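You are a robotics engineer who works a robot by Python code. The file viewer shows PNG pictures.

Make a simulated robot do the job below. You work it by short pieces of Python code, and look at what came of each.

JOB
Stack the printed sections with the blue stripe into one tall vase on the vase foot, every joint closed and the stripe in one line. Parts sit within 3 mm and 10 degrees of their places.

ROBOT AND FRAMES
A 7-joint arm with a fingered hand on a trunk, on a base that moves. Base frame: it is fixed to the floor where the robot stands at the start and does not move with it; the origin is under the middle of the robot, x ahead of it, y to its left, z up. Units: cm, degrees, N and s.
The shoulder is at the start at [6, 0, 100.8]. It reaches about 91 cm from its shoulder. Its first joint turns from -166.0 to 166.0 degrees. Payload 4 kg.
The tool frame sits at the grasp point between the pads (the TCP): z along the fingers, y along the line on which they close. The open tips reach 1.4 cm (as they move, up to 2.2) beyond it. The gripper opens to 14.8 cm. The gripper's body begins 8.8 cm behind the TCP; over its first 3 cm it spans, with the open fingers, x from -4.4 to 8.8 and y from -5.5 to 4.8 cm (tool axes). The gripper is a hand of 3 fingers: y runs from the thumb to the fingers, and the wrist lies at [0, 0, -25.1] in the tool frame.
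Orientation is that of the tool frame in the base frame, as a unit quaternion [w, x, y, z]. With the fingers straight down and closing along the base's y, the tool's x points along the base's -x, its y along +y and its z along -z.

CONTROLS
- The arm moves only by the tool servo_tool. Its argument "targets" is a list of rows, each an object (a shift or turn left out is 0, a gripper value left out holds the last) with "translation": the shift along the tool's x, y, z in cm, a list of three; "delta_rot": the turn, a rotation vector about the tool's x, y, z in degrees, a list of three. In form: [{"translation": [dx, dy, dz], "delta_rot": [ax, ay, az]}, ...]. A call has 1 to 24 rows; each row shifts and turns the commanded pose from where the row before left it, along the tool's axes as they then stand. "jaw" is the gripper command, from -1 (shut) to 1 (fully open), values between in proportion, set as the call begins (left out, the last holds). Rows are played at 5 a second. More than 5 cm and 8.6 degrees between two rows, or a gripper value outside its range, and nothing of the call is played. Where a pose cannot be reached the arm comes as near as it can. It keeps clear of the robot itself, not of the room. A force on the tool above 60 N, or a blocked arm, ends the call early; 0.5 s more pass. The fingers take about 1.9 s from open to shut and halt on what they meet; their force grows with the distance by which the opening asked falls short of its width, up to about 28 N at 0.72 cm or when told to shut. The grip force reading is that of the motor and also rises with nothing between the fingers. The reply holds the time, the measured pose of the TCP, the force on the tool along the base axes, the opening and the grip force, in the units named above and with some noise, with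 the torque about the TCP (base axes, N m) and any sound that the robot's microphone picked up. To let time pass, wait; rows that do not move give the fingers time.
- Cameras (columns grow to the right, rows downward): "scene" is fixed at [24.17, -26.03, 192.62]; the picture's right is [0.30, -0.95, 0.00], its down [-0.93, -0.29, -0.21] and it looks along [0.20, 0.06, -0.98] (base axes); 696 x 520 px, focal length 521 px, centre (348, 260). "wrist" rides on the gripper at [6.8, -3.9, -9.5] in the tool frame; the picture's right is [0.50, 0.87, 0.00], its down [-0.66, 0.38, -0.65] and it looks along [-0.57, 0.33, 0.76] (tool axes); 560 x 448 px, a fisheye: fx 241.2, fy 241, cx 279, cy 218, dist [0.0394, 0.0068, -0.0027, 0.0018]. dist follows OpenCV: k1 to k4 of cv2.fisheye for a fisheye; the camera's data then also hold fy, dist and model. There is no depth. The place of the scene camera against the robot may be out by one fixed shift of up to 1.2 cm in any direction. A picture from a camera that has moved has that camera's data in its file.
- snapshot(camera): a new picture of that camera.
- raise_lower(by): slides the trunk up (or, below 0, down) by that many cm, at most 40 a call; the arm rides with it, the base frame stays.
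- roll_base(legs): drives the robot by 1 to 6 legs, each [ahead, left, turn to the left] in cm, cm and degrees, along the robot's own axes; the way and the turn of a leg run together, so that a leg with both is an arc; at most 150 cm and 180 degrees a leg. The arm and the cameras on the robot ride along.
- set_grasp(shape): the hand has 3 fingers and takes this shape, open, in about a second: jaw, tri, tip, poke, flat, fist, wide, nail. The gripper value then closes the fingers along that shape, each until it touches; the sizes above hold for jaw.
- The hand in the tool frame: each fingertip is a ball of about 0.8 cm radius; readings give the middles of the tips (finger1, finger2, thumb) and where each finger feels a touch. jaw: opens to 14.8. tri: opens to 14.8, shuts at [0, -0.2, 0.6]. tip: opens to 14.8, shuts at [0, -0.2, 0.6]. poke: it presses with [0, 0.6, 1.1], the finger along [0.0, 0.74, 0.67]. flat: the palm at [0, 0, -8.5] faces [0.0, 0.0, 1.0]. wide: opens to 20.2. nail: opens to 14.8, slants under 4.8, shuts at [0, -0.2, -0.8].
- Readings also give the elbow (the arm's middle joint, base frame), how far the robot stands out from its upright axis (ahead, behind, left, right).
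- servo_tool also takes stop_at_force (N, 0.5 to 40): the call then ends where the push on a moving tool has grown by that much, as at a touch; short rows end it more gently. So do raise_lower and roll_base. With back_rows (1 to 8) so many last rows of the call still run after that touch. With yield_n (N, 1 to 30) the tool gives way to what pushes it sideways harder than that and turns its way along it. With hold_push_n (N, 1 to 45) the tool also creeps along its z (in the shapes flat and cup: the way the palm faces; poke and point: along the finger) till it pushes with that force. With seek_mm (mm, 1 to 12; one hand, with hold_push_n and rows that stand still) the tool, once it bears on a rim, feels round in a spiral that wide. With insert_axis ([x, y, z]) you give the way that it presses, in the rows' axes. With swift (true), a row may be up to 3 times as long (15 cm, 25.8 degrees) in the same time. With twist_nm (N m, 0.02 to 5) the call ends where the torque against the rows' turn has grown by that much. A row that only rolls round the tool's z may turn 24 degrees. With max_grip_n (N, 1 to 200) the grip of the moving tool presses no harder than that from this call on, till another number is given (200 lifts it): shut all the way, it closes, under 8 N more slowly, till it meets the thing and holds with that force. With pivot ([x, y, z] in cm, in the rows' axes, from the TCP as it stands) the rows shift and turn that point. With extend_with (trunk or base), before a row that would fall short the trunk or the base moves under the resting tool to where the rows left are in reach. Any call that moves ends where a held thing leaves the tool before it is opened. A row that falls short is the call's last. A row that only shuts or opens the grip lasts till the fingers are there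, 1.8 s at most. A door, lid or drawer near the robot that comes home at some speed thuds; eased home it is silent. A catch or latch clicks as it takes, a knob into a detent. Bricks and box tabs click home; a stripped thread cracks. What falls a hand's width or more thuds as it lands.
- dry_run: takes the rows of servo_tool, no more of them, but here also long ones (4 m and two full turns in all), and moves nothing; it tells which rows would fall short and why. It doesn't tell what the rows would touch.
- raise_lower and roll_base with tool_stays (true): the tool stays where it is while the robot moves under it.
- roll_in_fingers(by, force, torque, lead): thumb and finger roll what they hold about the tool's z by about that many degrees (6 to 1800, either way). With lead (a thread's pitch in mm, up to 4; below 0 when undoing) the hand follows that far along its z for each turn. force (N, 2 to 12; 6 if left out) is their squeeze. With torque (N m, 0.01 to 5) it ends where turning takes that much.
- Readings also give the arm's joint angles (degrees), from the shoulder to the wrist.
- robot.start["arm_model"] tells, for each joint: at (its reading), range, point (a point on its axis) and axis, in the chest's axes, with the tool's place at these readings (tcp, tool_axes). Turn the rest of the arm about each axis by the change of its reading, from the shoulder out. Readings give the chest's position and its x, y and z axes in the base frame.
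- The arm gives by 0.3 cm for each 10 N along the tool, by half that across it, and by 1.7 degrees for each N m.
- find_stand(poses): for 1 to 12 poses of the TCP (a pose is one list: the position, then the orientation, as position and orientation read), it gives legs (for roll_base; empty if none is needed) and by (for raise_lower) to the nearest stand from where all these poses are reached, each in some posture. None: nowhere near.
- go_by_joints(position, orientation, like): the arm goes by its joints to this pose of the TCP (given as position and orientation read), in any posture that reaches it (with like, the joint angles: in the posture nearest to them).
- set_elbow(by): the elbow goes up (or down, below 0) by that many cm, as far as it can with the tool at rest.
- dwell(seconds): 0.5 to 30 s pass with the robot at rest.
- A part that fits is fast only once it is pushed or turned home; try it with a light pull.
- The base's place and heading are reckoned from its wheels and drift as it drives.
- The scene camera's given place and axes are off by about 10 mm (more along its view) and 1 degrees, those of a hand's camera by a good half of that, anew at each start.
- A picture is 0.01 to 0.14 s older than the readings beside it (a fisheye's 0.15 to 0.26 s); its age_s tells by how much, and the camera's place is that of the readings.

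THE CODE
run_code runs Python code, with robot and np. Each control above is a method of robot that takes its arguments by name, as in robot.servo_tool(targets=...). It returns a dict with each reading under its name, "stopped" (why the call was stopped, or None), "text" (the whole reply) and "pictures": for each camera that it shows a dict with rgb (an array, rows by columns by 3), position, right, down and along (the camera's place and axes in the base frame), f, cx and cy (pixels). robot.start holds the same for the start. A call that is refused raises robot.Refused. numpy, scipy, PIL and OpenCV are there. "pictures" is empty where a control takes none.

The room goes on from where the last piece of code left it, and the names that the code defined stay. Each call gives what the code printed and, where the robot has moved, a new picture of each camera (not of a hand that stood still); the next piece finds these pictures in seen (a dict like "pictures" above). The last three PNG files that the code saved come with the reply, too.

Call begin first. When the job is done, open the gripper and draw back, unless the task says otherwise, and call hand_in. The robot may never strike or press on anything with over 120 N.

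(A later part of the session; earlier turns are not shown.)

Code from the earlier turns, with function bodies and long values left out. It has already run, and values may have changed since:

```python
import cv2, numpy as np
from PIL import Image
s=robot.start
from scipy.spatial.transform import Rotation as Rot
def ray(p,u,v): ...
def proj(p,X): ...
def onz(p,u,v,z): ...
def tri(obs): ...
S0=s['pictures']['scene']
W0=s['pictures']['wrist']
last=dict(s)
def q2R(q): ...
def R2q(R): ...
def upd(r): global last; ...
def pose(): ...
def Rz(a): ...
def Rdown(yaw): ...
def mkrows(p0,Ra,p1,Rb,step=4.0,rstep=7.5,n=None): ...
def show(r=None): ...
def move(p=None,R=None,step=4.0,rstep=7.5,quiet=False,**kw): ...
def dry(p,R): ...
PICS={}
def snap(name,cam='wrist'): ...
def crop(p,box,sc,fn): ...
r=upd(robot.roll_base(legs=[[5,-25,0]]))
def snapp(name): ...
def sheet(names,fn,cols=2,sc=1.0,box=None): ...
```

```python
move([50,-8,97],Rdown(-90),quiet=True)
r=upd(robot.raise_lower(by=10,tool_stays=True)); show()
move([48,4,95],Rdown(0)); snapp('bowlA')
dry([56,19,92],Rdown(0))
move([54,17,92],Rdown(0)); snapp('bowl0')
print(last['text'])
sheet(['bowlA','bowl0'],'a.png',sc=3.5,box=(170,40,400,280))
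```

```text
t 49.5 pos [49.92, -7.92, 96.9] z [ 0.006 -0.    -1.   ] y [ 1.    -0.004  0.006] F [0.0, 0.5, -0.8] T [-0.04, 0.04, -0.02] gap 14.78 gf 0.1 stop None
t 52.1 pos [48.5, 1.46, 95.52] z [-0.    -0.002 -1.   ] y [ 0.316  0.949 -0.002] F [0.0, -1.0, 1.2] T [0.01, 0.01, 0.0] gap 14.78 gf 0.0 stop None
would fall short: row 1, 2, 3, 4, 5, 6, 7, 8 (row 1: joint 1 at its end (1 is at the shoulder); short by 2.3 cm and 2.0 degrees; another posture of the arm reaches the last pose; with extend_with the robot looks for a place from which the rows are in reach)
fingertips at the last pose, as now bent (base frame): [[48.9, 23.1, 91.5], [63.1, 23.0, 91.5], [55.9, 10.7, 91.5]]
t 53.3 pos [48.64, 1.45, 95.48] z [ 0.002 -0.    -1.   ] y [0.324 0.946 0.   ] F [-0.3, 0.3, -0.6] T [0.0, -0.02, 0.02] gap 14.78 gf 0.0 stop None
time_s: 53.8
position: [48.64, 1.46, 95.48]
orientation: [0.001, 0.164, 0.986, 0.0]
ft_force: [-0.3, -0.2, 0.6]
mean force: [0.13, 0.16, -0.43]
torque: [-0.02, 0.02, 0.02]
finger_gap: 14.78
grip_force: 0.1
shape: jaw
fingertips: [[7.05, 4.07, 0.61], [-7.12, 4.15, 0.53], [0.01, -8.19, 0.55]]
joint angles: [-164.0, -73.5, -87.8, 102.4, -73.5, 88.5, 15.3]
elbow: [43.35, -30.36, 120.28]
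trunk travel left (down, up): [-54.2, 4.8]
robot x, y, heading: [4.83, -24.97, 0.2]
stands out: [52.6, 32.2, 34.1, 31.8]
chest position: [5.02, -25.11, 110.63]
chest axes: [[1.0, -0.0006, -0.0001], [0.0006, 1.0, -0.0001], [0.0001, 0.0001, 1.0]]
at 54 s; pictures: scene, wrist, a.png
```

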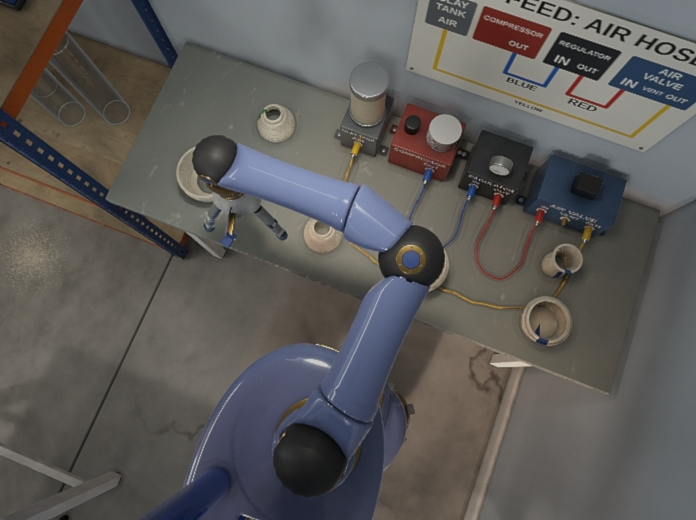

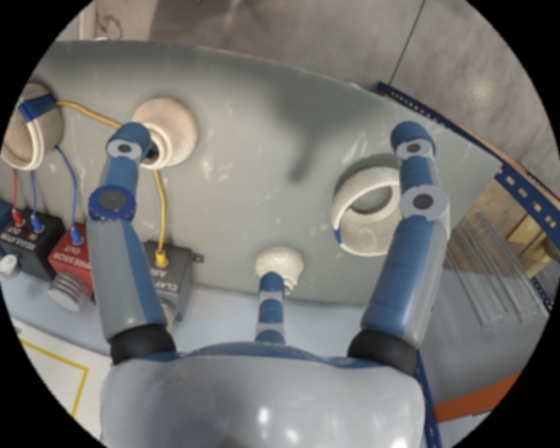

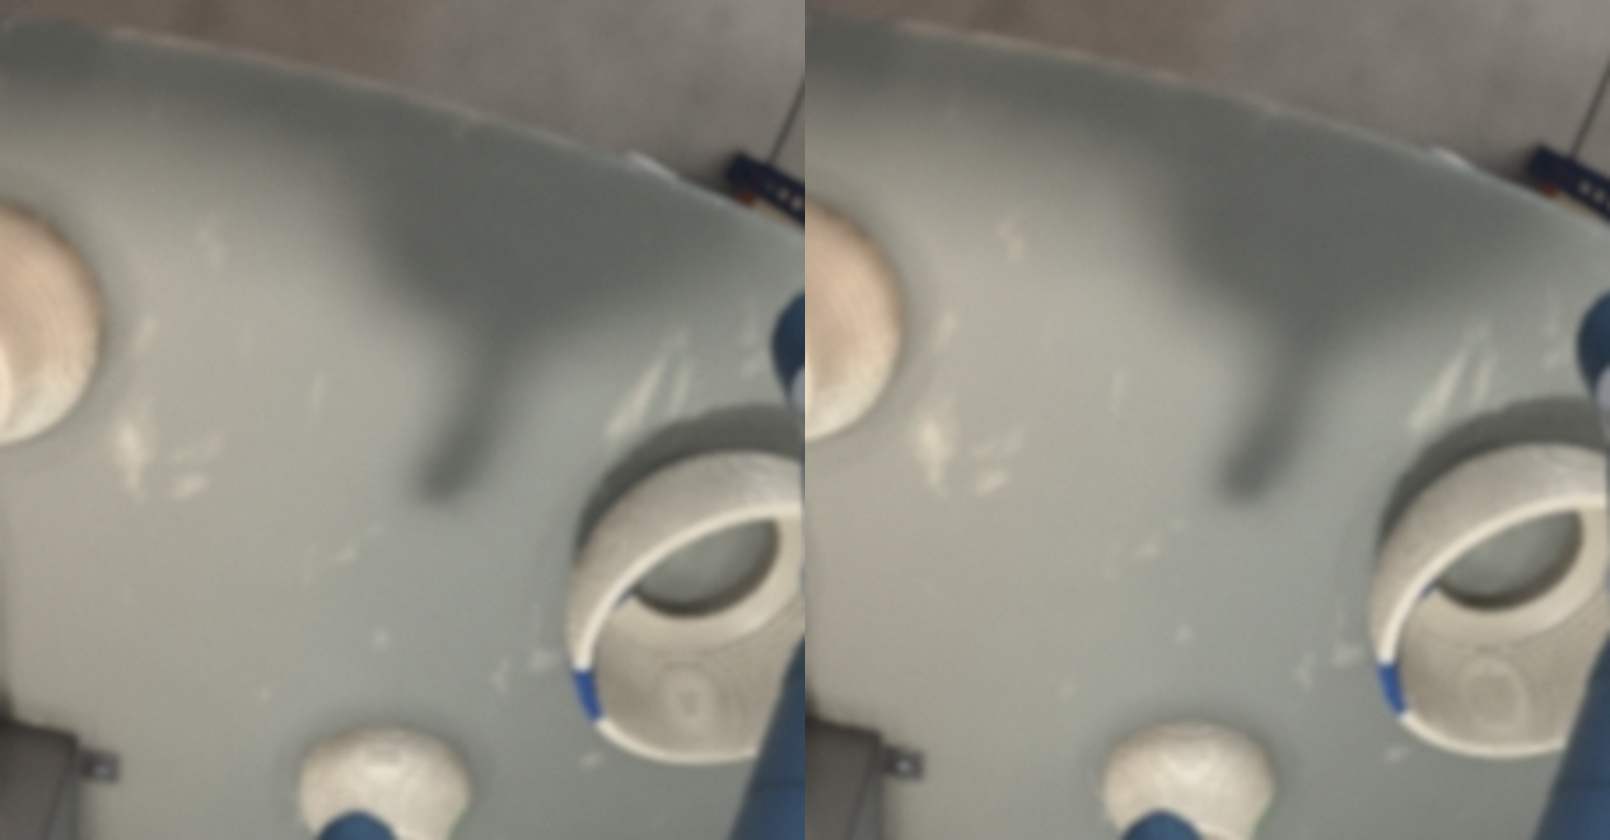

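```python
AM=s['arm_model']
AT=np.array(AM['at']);PT=np.array(AM['point']);AX=np.array(AM['axis']);RNG=np.array(AM['range'])
AX=AX/np.linalg.norm(AX,axis=1)[:,None]
TCP0=np.array(AM['tcp']);TA0=np.array(AM['tool_axes']).T
def fk(q,chest=None,CR=None):
    if chest is None: chest=np.array(last['chest position'])
    if CR is None: CR=np.array(last['chest axes']).T
    R=np.eye(3);t=np.zeros(3);pts=[];axs=[]
    for i in range(7):
        pts.append(R@PT[i]+t);axs.append(R@AX[i])
        Ri=Rot.from_rotvec(AX[i]*np.radians(q[i]-AT[i])).as_matrix()
        t=R@(PT[i]-Ri@PT[i])+t;R=R@Ri
    p=R@TCP0+t
    return chest+CR@p, CR@R@TA0, np.array([chest+CR@x for x in pts]), np.array([CR@a for a in axs])
p,R,pts,axs=fk(last['joint angles']);print(p,last['position']);print(R.round(3));print(q2R(last['orientation']).round(3));print(pts.round(1),last['elbow'])
from scipy.optimize import least_squares
def ik(p,R,q0,chest=None,CR=None,w=0.002):
    q0=np.array(q0,float)
    def f(q):
        pp,RR,_,_=fk(q,chest,CR)
        return np.r_[pp-p,np.degrees(Rot.from_matrix(RR.T@R).as_rotvec())*0.3,(q-q0)*w]
    r=least_squares(f,np.clip(q0,RNG[:,0]+1,RNG[:,1]-1),bounds=(RNG[:,0],RNG[:,1]))
    return r.x,np.linalg.norm(r.fun[:6])
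for q0 in ([0,30,0,90,0,60,0],):
  for P,yaw in (([45,-15,105],0),([45,-15,105],-90),([45,-15,105],-180),([56,19,92],0),([47,-63,85],0)):
    q,e=ik(np.array(P),Rdown(yaw),q0);print(P,yaw,q.round(0),round(e,2),fk(q)[2][3].round(0))
print(np.linalg.norm(PT[3]-PT[1]),np.linalg.norm(PT[5]-PT[3]))
```

```text
[48.54625267  1.60367306 95.49423902] [48.64, 1.46, 95.48]
[[-0.947  0.323  0.001]
 [ 0.323  0.947  0.001]
 [-0.001  0.001 -1.   ]]
[[-0.946  0.324  0.002]
 [ 0.324  0.946 -0.   ]
 [-0.002  0.    -1.   ]]
[[ 11.  -25.1  94.5]
 [ 11.  -25.1 110.6]
 [ 20.3 -27.8 113.5]
 [ 43.  -30.5 120.3]
 [ 47.2 -20.4 121.1]
 [ 48.5   1.6 120.6]
 [ 48.5   1.6 113.6]] [43.35, -30.36, 120.28]
[45, -15, 105] 0 [ -5.   4.  12. 118.  -1.  58. -72.] 0.0 [ 17. -24. 144.]
[45, -15, 105] -90 [ -9.   4.   8. 118.  -1.  58.  17.] 0.0 [ 17. -24. 144.]
[45, -15, 105] -180 [-13.   4.   4. 118.  -0.  58. 107.] 0.0 [ 17. -24. 144.]
[56, 19, 92] 0 [-39.  61.  14.  48. -13.  72. -40.] 0.0 [ 35.  -5. 124.]
[47, -63, 85] 0 [  61.   49.   21.   89.  -23.   46. -121.] 0.0 [ 26. -49. 130.]
33.86238621243341 32.5533669533583
at 54 s; pictures: none, as the robot has not moved
```

```python
move([46,-8,102],Rdown(-20),quiet=True)
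move([36,-22,112],Rdown(-20))
print(last['joint angles'])
q,e=ik(np.array([38,-22,112]),Rdown(-20),[0,0,0,110,0,60,-50]);print(q.round(0),e)
qa=np.array(last['joint angles'])
for a in np.linspace(0,1,7):
    pp,RR,pts,_=fk(qa+(q-qa)*a);print(pp.round(0),pts[3].round(0))
try:
    r=upd(robot.go_by_joints(position=[38,-22,112],orientation=R2q(Rdown(-20)),like=[float(x) for x in q]));print(r['text'])
except robot.Refused as ex: print('ref',ex)
```

```text
t 56.2 pos [36.17, -22.04, 112.28] z [-0.002  0.    -1.   ] y [ 0.341  0.94  -0.   ] F [-0.5, -0.3, -0.3] T [0.03, -0.02, 0.04] gap 14.78 gf 0.1 stop None
[-110.4, -61.6, -50.1, 125.6, -43.2, 100.6, 0.9]
[ -5. -14.   1. 124.   0.  71. -64.] 0.00036256735136747206
[ 36. -22. 112.] [ 24. -51. 129.]
[ 34. -24. 116.] [ 15. -51. 133.]
[ 33. -24. 118.] [  8. -47. 136.]
[ 33. -23. 119.] [  3. -41. 139.]
[ 33. -22. 118.] [  1. -35. 142.]
[ 35. -22. 115.] [  3. -29. 143.]
[ 38. -22. 112.] [  6. -26. 144.]
time_s: 59.4
position: [37.98, -22.06, 112.03]
orientation: [0.002, 0.175, 0.985, -0.002]
ft_force: [-0.3, -0.3, 0.0]
torque: [0.01, 0.02, -0.02]
finger_gap: 14.78
grip_force: 0.0
shape: jaw
fingertips: [[7.05, 4.07, 0.61], [-7.12, 4.15, 0.53], [0.01, -8.19, 0.55]]
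joint angles: [-5.7, -14.1, 1.0, 123.3, 0.0, 70.8, -63.3]
elbow: [6.33, -25.71, 144.07]
trunk travel left (down, up): [-54.2, 4.8]
robot x, y, heading: [4.83, -24.97, 0.2]
stands out: [42.0, 32.2, 31.8, 31.8]
chest position: [5.23, -25.19, 110.76]
chest axes: [[1.0, -0.0006, 0.0001], [0.0006, 1.0, -0.0001], [-0.0001, 0.0001, 1.0]]
at 59 s; pictures: scene, wrist
```

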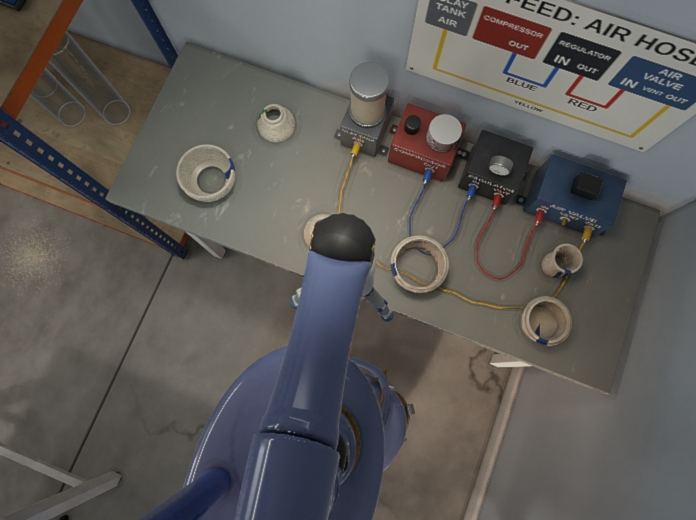

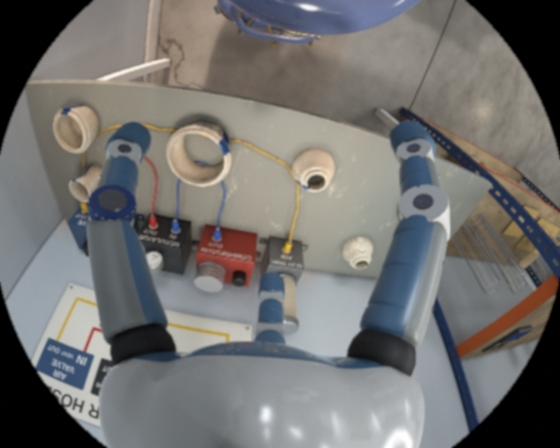

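```python
move([50,5,100],Rdown(0),quiet=True)
move([55,18,92],Rdown(0)); snapp('bowl0')
move([55,18,92],Rdown(-90)); snapp('bowl90')
move([55,18,92],Rdown(-180)); snapp('bowl180')
move([55,18,92],Rdown(-60),quiet=True);
move([55,18,92],Rdown(60)); snapp('bowlm60')
print(last['joint angles'])
sheet(['bowl0','bowl90','bowl180','bowlm60'],'a.png',sc=3.4,box=(170,40,390,240))
```

```text
t 62.9 pos [55.1, 18.19, 92.2] z [-0.004 -0.002 -1.   ] y [ 0.004  1.    -0.002] F [-1.7, 0.2, -1.3] T [0.02, -0.04, -0.01] gap 14.78 gf 0.1 stop None
t 66.1 pos [54.9, 18.05, 91.91] z [-0.001 -0.001 -1.   ] y [ 1.    -0.    -0.001] F [0.6, 0.2, 0.6] T [0.0, 0.02, -0.01] gap 14.78 gf 0.0 stop None
t 69.7 pos [55.05, 17.96, 92.1] z [-0.004  0.006 -1.   ] y [-0.002 -1.    -0.006] F [-0.2, 0.5, -0.1] T [0.01, 0.0, 0.03] gap 14.78 gf 0.1 stop None
t 77.5 pos [55.01, 18.18, 92.26] z [ 0.  0. -1.] y [-0.865  0.502  0.   ] F [0.6, 0.6, 0.1] T [0.0, 0.02, -0.02] gap 14.78 gf 0.1 stop None
[-32.8, 59.4, 26.6, 55.1, -24.2, 70.1, -94.0]
at 78 s; pictures: scene, wrist, a.png
```

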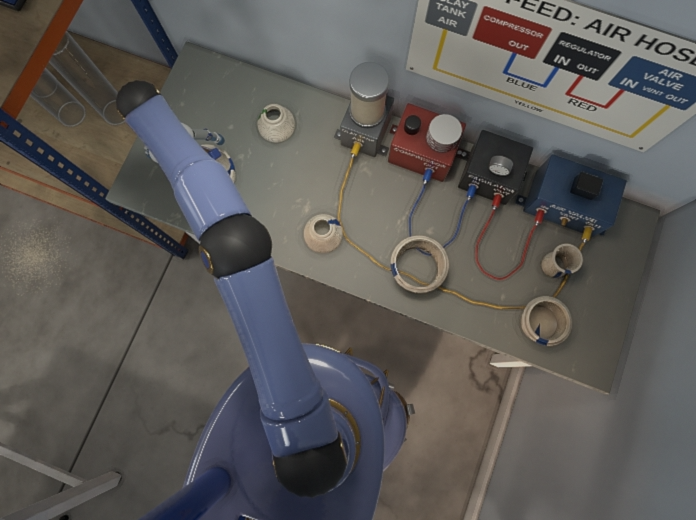

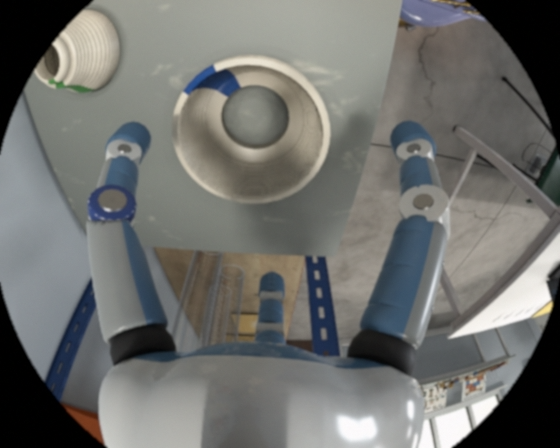

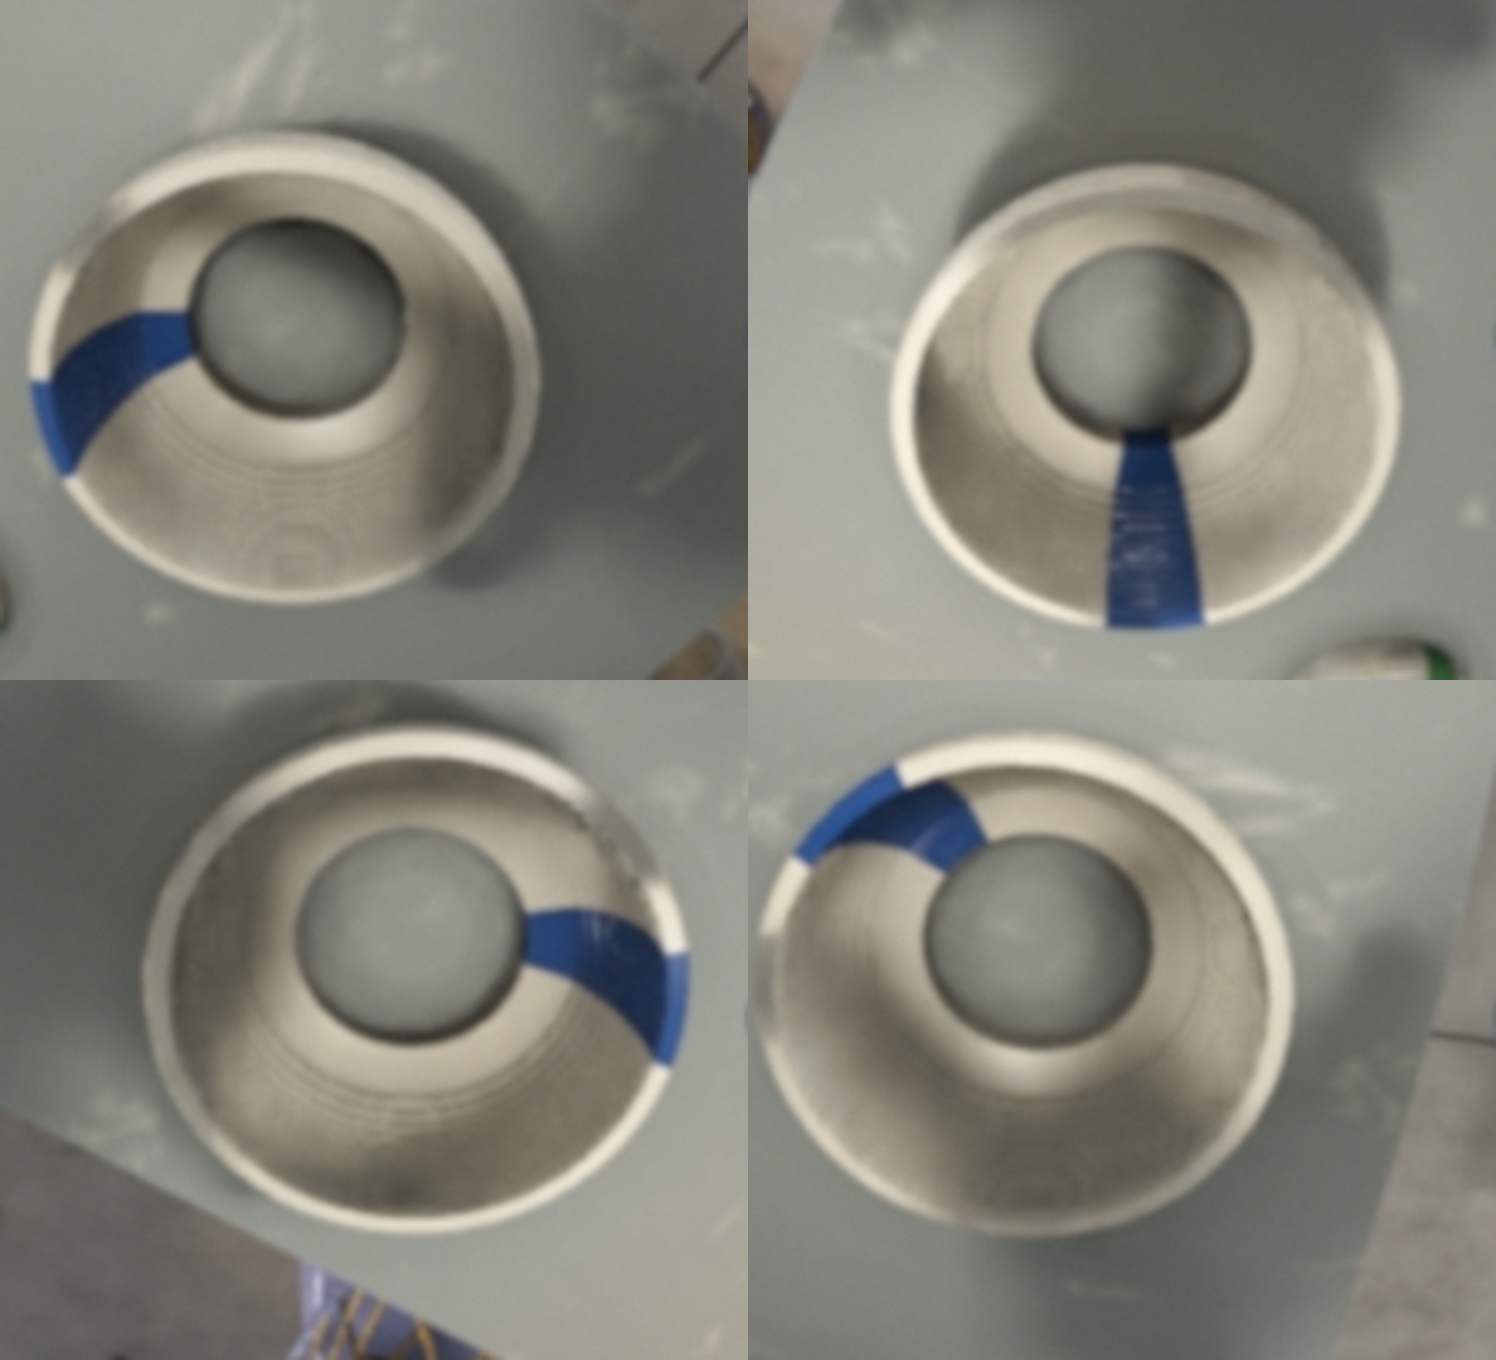

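```python
def Rtilt(yaw,tilt):
    # tilt so that camera looks more toward the horizon
    R=Rdown(yaw); ax=np.array([0.4984,0.8669,0]) # camera right in tool frame
    return R@Rot.from_rotvec(-ax*np.radians(tilt)).as_matrix()
for t in (0,30): 
    R=Rtilt(0,t); print((R@np.array([-0.57,0.33,0.76])).round(2), R[:,2].round(2))
move([50,4,96],Rdown(50),quiet=True)
move([48,2,88],Rtilt(40,35)); snapp('bowlS1')
print(last['joint angles'],last['elbow'])
move([43,6,86],Rtilt(15,55)); snapp('bowlS2')
print(last['joint angles'],last['elbow'])
sheet(['bowlS1','bowlS2'],'a.png',sc=3.4,box=(170,60,390,280))
```

```text
[ 0.57  0.33 -0.76] [ 0.  0. -1.]
[ 0.82  0.48 -0.33] [ 0.43  0.25 -0.87]
t 80.8 pos [47.75, 1.89, 88.12] z [ 0.197  0.538 -0.82 ] y [-0.67   0.684  0.288] F [0.2, -0.6, 0.8] T [0.03, -0.01, 0.02] gap 14.78 gf 0.1 stop None
[16.1, 40.1, 45.1, 129.9, -10.3, -2.9, -103.4] [34.49, -29.25, 134.89]
t 82.7 pos [43.01, 6.08, 86.01] z [ 0.584  0.571 -0.577] y [-0.408  0.821  0.401] F [-0.8, 0.1, 0.4] T [0.01, 0.0, -0.02] gap 14.78 gf 0.1 stop None
[-2.3, 54.9, 40.6, 146.0, 7.2, -65.5, -98.6] [40.12, -21.66, 127.98]
at 83 s; pictures: scene, wrist, a.png
```

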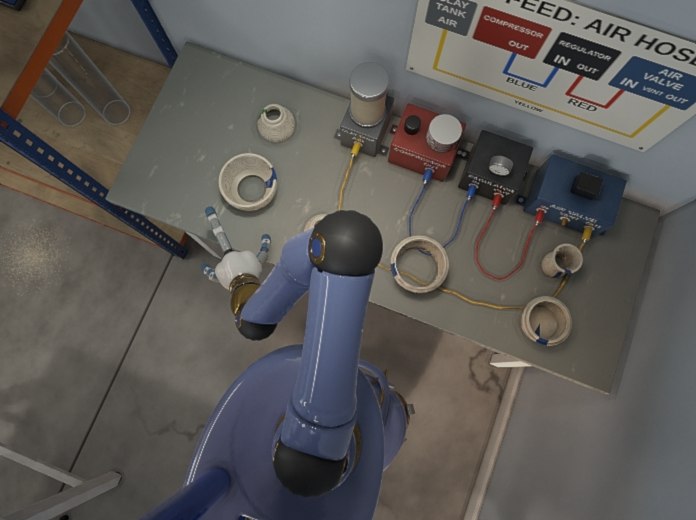

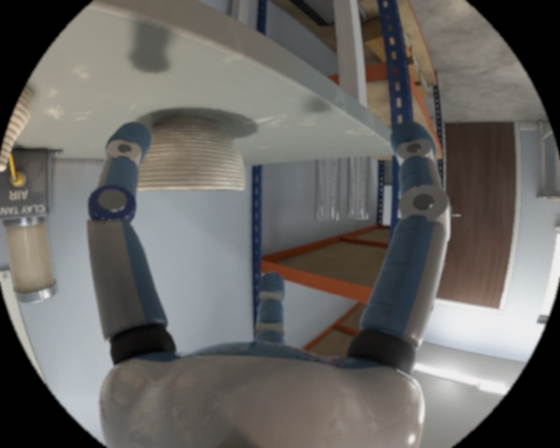

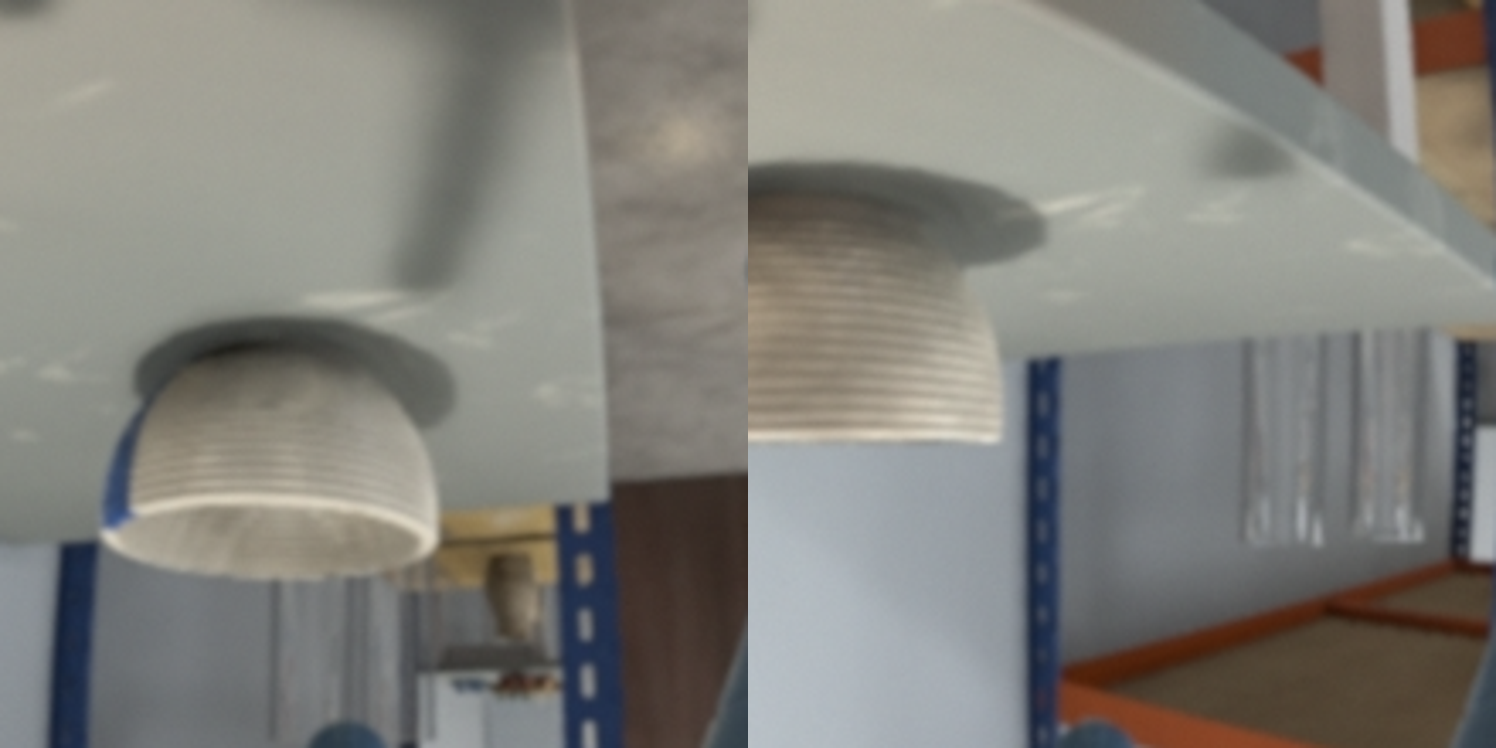

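```python
print(last['text'])
S=seen['scene'];PICS['s3']=S
print('before',onz(S0,206,172,82).round(1),'now',onz(S,248,182,82).round(1))
for n,(u,v) in (('bowlS1',(170+270/3.4,60+535/3.4)),('bowlS2',(188,188))):
    p=PICS[n];print(n,p['position'],proj(p,[onz(S0,206,172,82),onz(S,248,182,82)]).round(0),(u,v))
tips=np.array(s['fingertips'])
path=[([55,18,92],Rdown(60)),([50,4,96],Rdown(50)),([48,2,88],Rtilt(40,35)),([43,6,86],Rtilt(15,55))]
from scipy.spatial.transform import Slerp
for (pa,Ra),(pb,Rb) in zip(path[:-1],path[1:]):
    sl=Slerp([0,1],Rot.from_matrix([Ra,Rb]))
    for a in (0,.33,.66,1):
        print((np.array(pa)+(np.array(pb)-pa)*a+tips@sl(a).as_matrix().T).round(0).tolist())
d=np.abs(S['rgb'].astype(int)-S0['rgb'].astype(int)).max(2)
Image.fromarray(np.clip(d*3,0,255).astype(np.uint8)).resize((1044,780)).save('a.png')
```

```text
time_s: 83.2
position: [43.01, 6.11, 85.99]
orientation: [0.367, -0.117, 0.88, 0.277]
ft_force: [-0.5, 1.2, -0.9]
mean force: [0.31, 0.18, 0.31]
torque: [0.0, 0.0, 0.0]
finger_gap: 14.78
grip_force: 0.0
shape: jaw
fingertips: [[7.05, 4.07, 0.61], [-7.12, 4.15, 0.53], [0.01, -8.19, 0.55]]
joint angles: [-2.3, 54.9, 40.6, 146.0, 7.2, -65.5, -98.6]
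elbow: [40.12, -21.66, 127.98]
trunk travel left (down, up): [-54.2, 4.8]
robot x, y, heading: [4.83, -24.97, 0.2]
stands out: [43.0, 32.2, 36.3, 31.8]
chest position: [5.24, -25.18, 110.78]
chest axes: [[1.0, -0.0006, -0.0001], [0.0006, 1.0, -0.0001], [0.0001, 0.0001, 1.0]]
before [57.  17.9 82. ] now [57.6  8.1 82. ]
bowlS1 [43.73 -9.24 91.58] [[256. 203.]
 [207. 176.]] (249.41176470588235, 217.35294117647058)
bowlS2 [34.47 -2.53 85.11] [[268. 170.]
 [193. 164.]] (188, 188)
[[48.0, 14.0, 91.0], [55.0, 26.0, 91.0], [62.0, 14.0, 91.0]]
[[46.0, 10.0, 93.0], [54.0, 22.0, 93.0], [60.0, 9.0, 93.0]]
[[44.0, 6.0, 94.0], [53.0, 17.0, 94.0], [58.0, 4.0, 94.0]]
[[42.0, 1.0, 95.0], [51.0, 12.0, 95.0], [56.0, -1.0, 95.0]]
[[42.0, 1.0, 95.0], [51.0, 12.0, 95.0], [56.0, -1.0, 95.0]]
[[42.0, 1.0, 92.0], [51.0, 11.0, 94.0], [55.0, -2.0, 92.0]]
[[41.0, 1.0, 88.0], [51.0, 10.0, 93.0], [54.0, -3.0, 89.0]]
[[40.0, 2.0, 85.0], [50.0, 9.0, 92.0], [54.0, -3.0, 85.0]]
[[40.0, 2.0, 85.0], [50.0, 9.0, 92.0], [54.0, -3.0, 85.0]]
[[39.0, 4.0, 84.0], [49.0, 9.0, 92.0], [51.0, -2.0, 84.0]]
[[38.0, 7.0, 83.0], [48.0, 9.0, 92.0], [49.0, -1.0, 83.0]]
[[37.0, 10.0, 82.0], [47.0, 10.0, 92.0], [47.0, -0.0, 82.0]]
at 83 s; pictures: a.png
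```

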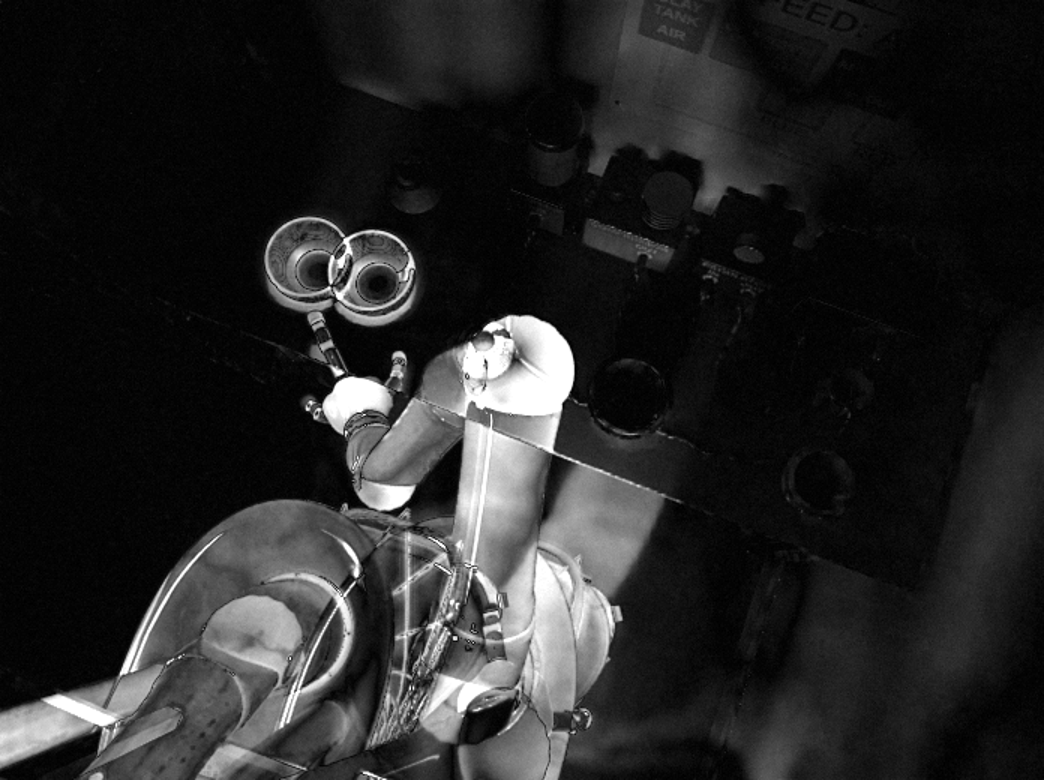

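```python
move([46,3,86],Rtilt(-10,55)); snapp('bowlS3')
print(last['joint angles'],last['elbow'])
move([46,-2,90],Rtilt(-20,45),quiet=True)
move([46,-8,88],Rtilt(-70,45)); snapp('coneS1')
print(last['joint angles'],last['elbow'])
sheet(['bowlS3','coneS1'],'a.png',sc=2.6,box=(130,40,430,280))
```

```text
t 84.5 pos [45.99, 2.9, 86.09] z [ 0.767  0.283 -0.576] y [-0.024  0.91   0.414] F [0.3, 0.5, -0.1] T [-0.04, -0.03, -0.02] gap 14.78 gf 0.2 stop None
[-7.6, 58.7, 45.6, 142.4, 31.9, -80.6, -91.7] [40.69, -18.44, 126.26]
t 87.6 pos [45.54, -8.17, 87.97] z [ 0.542 -0.458 -0.704] y [0.827 0.437 0.353] F [0.6, 0.2, 0.2] T [0.0, -0.01, -0.01] gap 14.78 gf 0.0 stop None
[-7.3, 54.3, 54.4, 127.7, 88.5, -86.0, -75.8] [39.18, -18.59, 128.4]
at 88 s; pictures: scene, wrist, a.png
```

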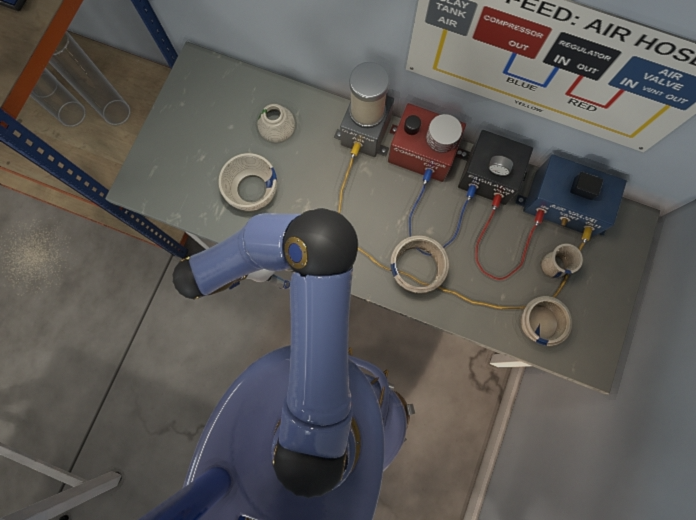

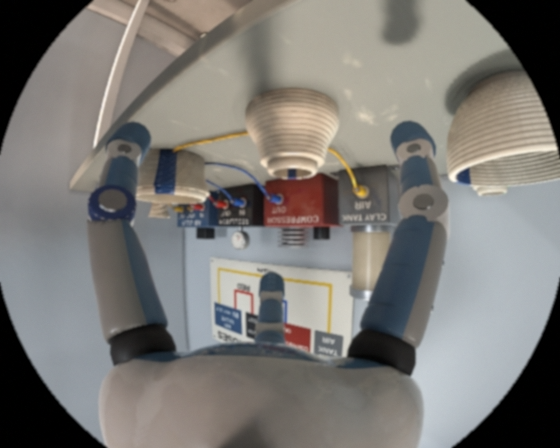

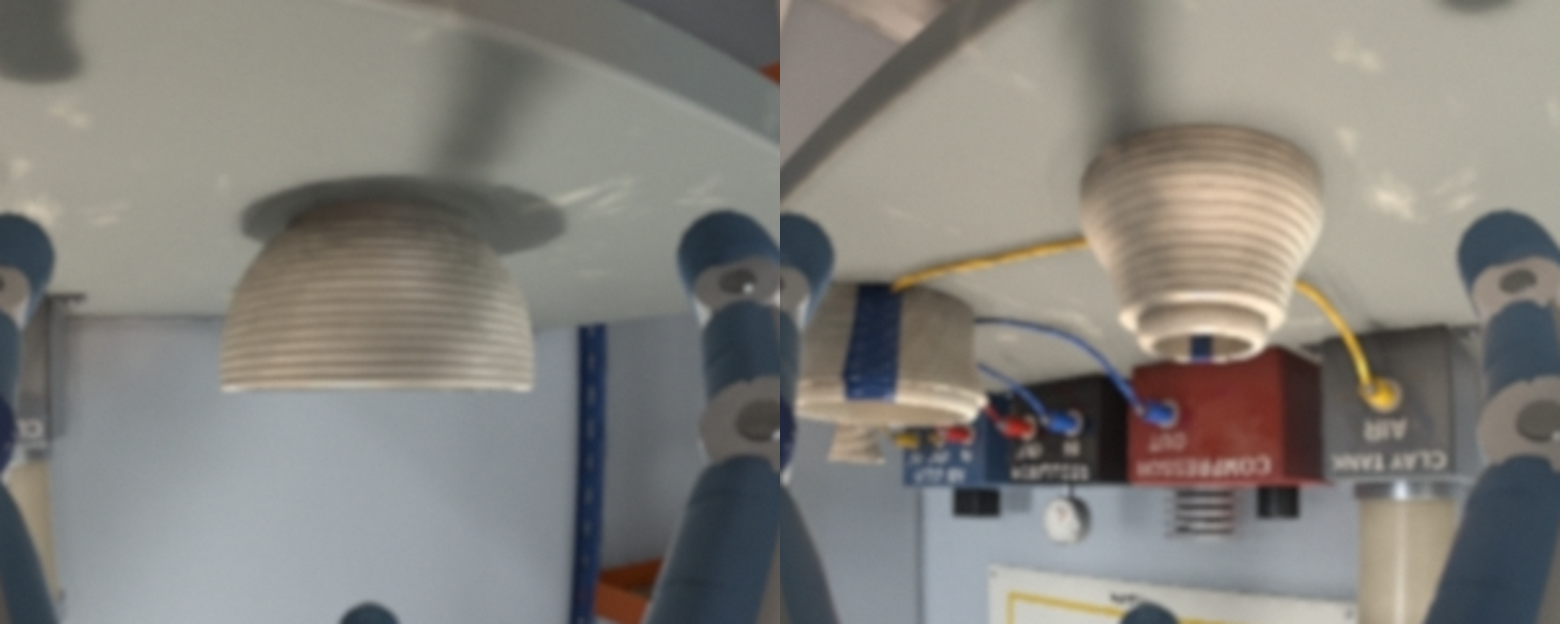

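```python
move([47,-12,94],Rtilt(-90,40),quiet=True)
move([45,-25,90],Rtilt(-90,45)); snapp('ringS1')
print(last['joint angles'],last['elbow'])
move([44,-40,95],Rtilt(-100,45),quiet=True)
move([44,-54,89],Rtilt(-100,48)); snapp('footS1')
print(last['joint angles'],last['elbow'])
move([49,-56,92],Rtilt(-80,42)); snapp('neckS1')
print(last['joint angles'],last['elbow'])
sheet(['ringS1','footS1','neckS1'],'a.png',sc=2.6,box=(130,40,430,280))
```

```text
t 90.3 pos [45.14, -24.87, 90.01] z [ 0.358 -0.614 -0.704] y [0.925 0.133 0.355] F [0.5, 0.0, 0.2] T [0.0, -0.01, 0.04] gap 14.78 gf 0.0 stop None
[16.0, 43.8, 53.2, 139.5, 90.5, -78.8, -72.2] [35.79, -29.29, 133.39]
t 93.2 pos [44.11, -54.11, 88.78] z [ 0.252 -0.698 -0.67 ] y [ 0.93  -0.016  0.366] F [0.2, -0.3, 0.5] T [0.01, 0.04, -0.03] gap 14.78 gf 0.0 stop None
[57.5, 39.2, 36.8, 140.1, 55.6, -60.7, -84.5] [25.36, -43.61, 135.23]
t 94.6 pos [48.97, -55.78, 92.1] z [ 0.423 -0.518 -0.744] y [0.906 0.267 0.329] F [0.0, -0.3, 0.2] T [0.01, -0.03, -0.01] gap 14.78 gf 0.0 stop None
[66.5, 30.6, 37.5, 134.2, 48.6, -34.1, -103.3] [21.22, -42.57, 138.3]
at 95 s; pictures: scene, wrist, a.png
```

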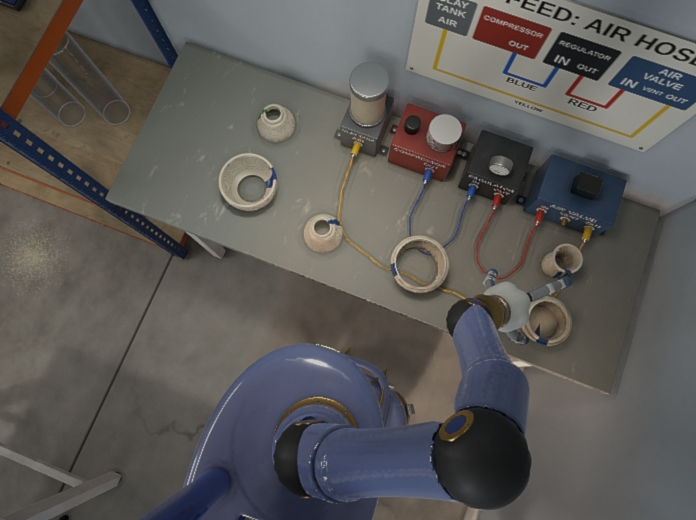

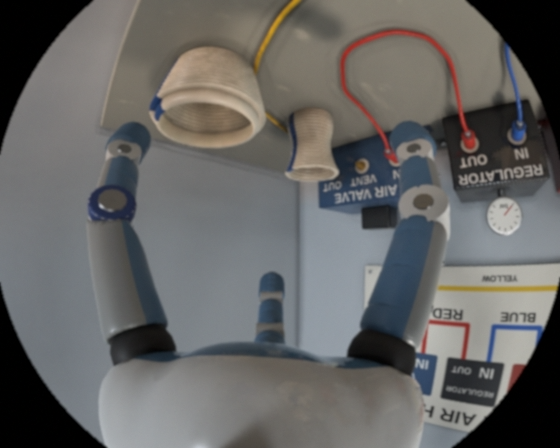

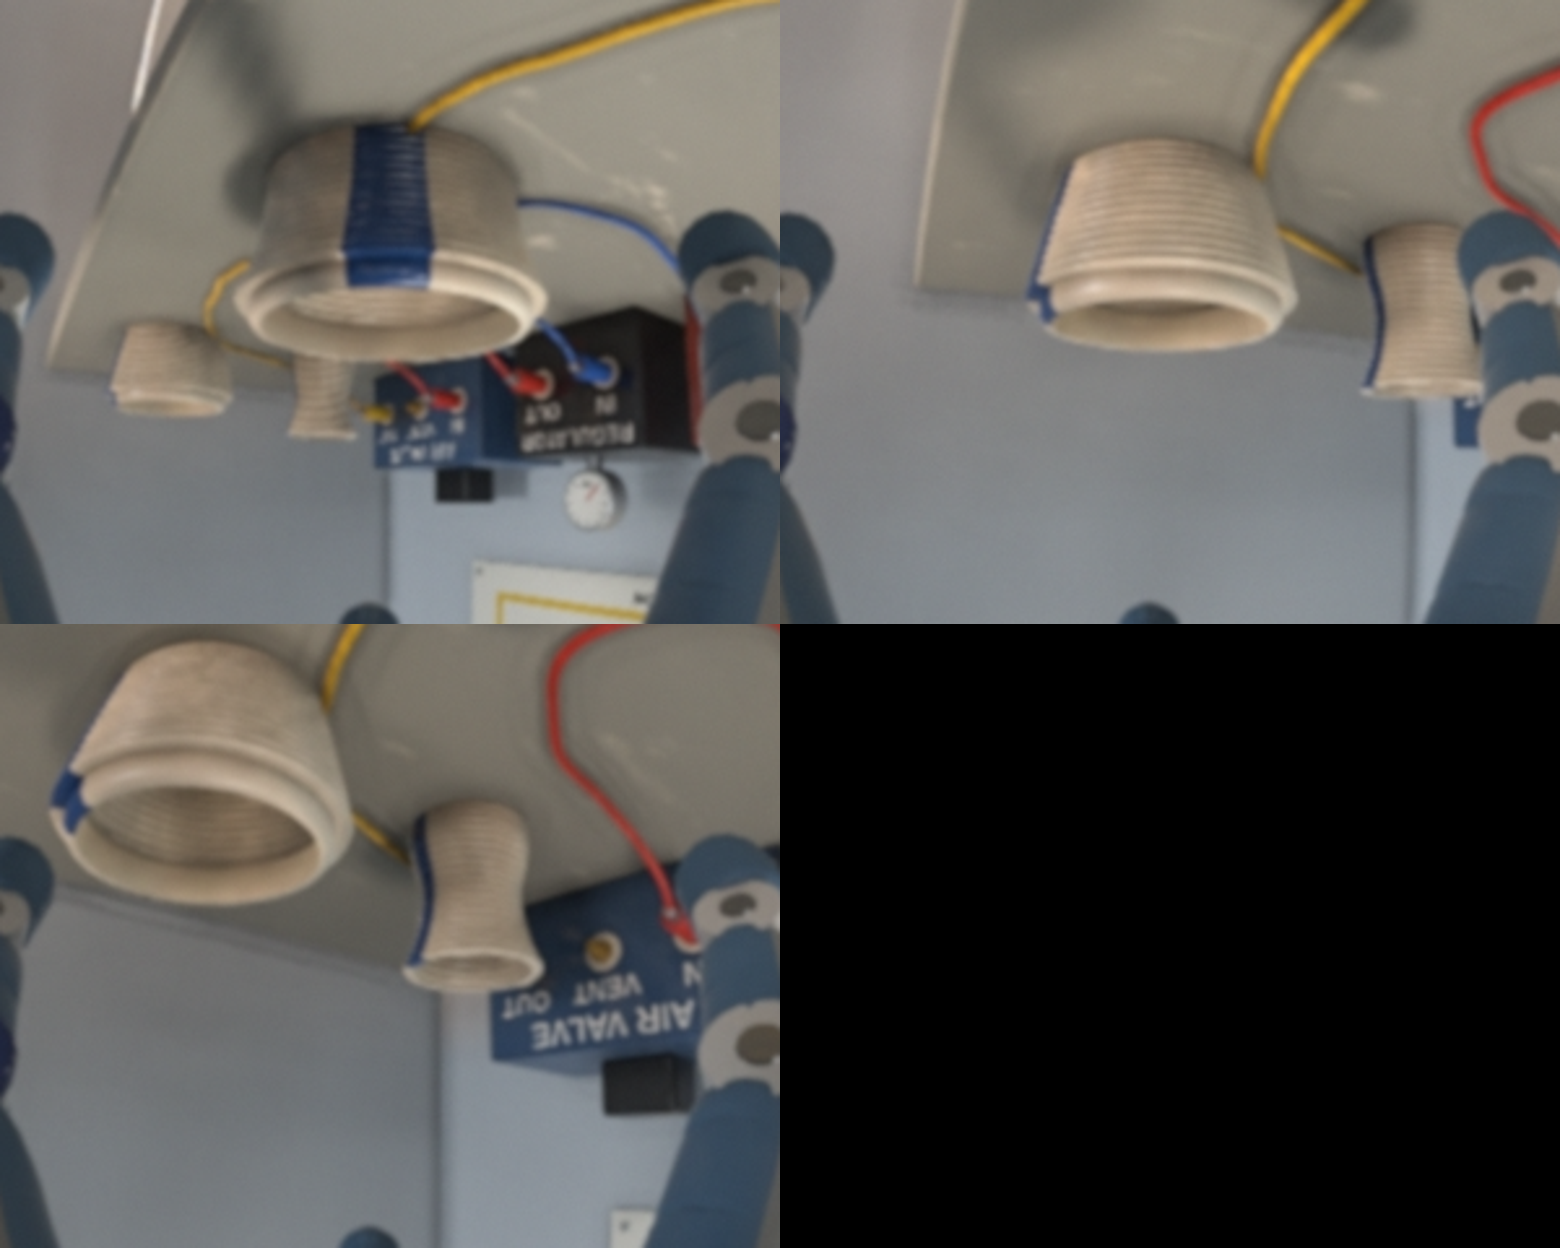

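```python
move([54,-62,96],Rdown(-70)); snapp('neck70')
move([56,-65,95],Rdown(-170)); snapp('neck170')
print(last['joint angles'],last['elbow'])
sheet(['neck70','neck170'],'a.png',sc=3,box=(150,20,400,260))
move([50,-50,97],Rdown(-90),quiet=True); snapp('mid90')
# nominal hand-eye from the pictures
for n in ('foot0','ring90','bowlS3'):
    p=PICS[n];print(n,(p['R'].T@(p['position']-p['tcp'])).round(2),(p['R'].T@p['right']).round(4),(p['R'].T@p['down']).round(4),(p['R'].T@p['along']).round(4))
names=[n for n in PICS if 'tcp' in PICS[n]]
sift=cv2.SIFT_create(contrastThreshold=0.015)
mask=np.zeros((448,560),np.uint8);cv2.circle(mask,(279,218),275,255,-1)
for poly in ([(80,370),(80,170),(105,115),(160,115),(150,230),(185,340)],[(340,345),(390,200),(385,115),(440,115),(458,220),(425,370)],[(250,350),(252,265),(292,265),(292,350)],[(90,448),(90,335),(430,335),(430,448)]):
    cv2.fillPoly(mask,[np.array(poly)],0)
KP={}
for n in names:
    g=cv2.cvtColor(PICS[n]['rgb'],cv2.COLOR_RGB2GRAY)
    k,d=sift.detectAndCompute(g,mask);KP[n]=(np.array([x.pt for x in k]),d)
M=[]
bf=cv2.BFMatcher()
for i,a in enumerate(names):
    for b in names[i+1:]:
        if np.linalg.norm(PICS[a]['position']-PICS[b]['position'])<3: continue
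        for m,m2 in bf.knnMatch(KP[a][1],KP[b][1],k=2):
            if m.distance<0.75*m2.distance:
                ua=KP[a][0][m.queryIdx];ub=KP[b][0][m.trainIdx]
                X,e=tri([(PICS[a],*ua),(PICS[b],*ub)])
                da=(X-PICS[a]['position'])@ray(PICS[a],*ua);db=(X-PICS[b]['position'])@ray(PICS[b],*ub)
                if da>10 and db>10 and da<150 and e[0]<0.4+0.012*da and X[0]>35: M.append((a,b,ua,ub,X))
print(len(M))
```

```text
t 97.6 pos [54.04, -61.87, 96.23] z [-0.004  0.001 -1.   ] y [ 0.939  0.343 -0.004] F [-0.2, 0.6, -0.1] T [-0.01, -0.02, -0.02] gap 14.79 gf 0.1 stop None
t 101.3 pos [56.11, -64.91, 94.93] z [ 0.    -0.002 -1.   ] y [ 0.173 -0.985  0.002] F [0.7, 0.2, -0.2] T [-0.01, 0.03, -0.01] gap 14.79 gf 0.1 stop None
[18.3, 61.3, -51.7, 60.4, 45.0, 76.2, 17.0] [39.26, -37.59, 125.19]
foot0 [ 6.73 -3.87 -9.53] [4.997e-01 8.661e-01 1.000e-04] [-0.6561  0.3786 -0.6528] [-0.5654  0.3262  0.7575]
ring90 [ 6.81 -3.87 -9.42] [0.501  0.8655 0.0014] [-0.6528  0.379  -0.6559] [-0.5681  0.3279  0.7548]
bowlS3 [ 6.78 -3.85 -9.47] [ 0.5014  0.8652 -0.0017] [-0.6552  0.3785 -0.6537] [-0.565   0.3289  0.7567]
1351
at 105 s; pictures: scene, wrist, a.png
```

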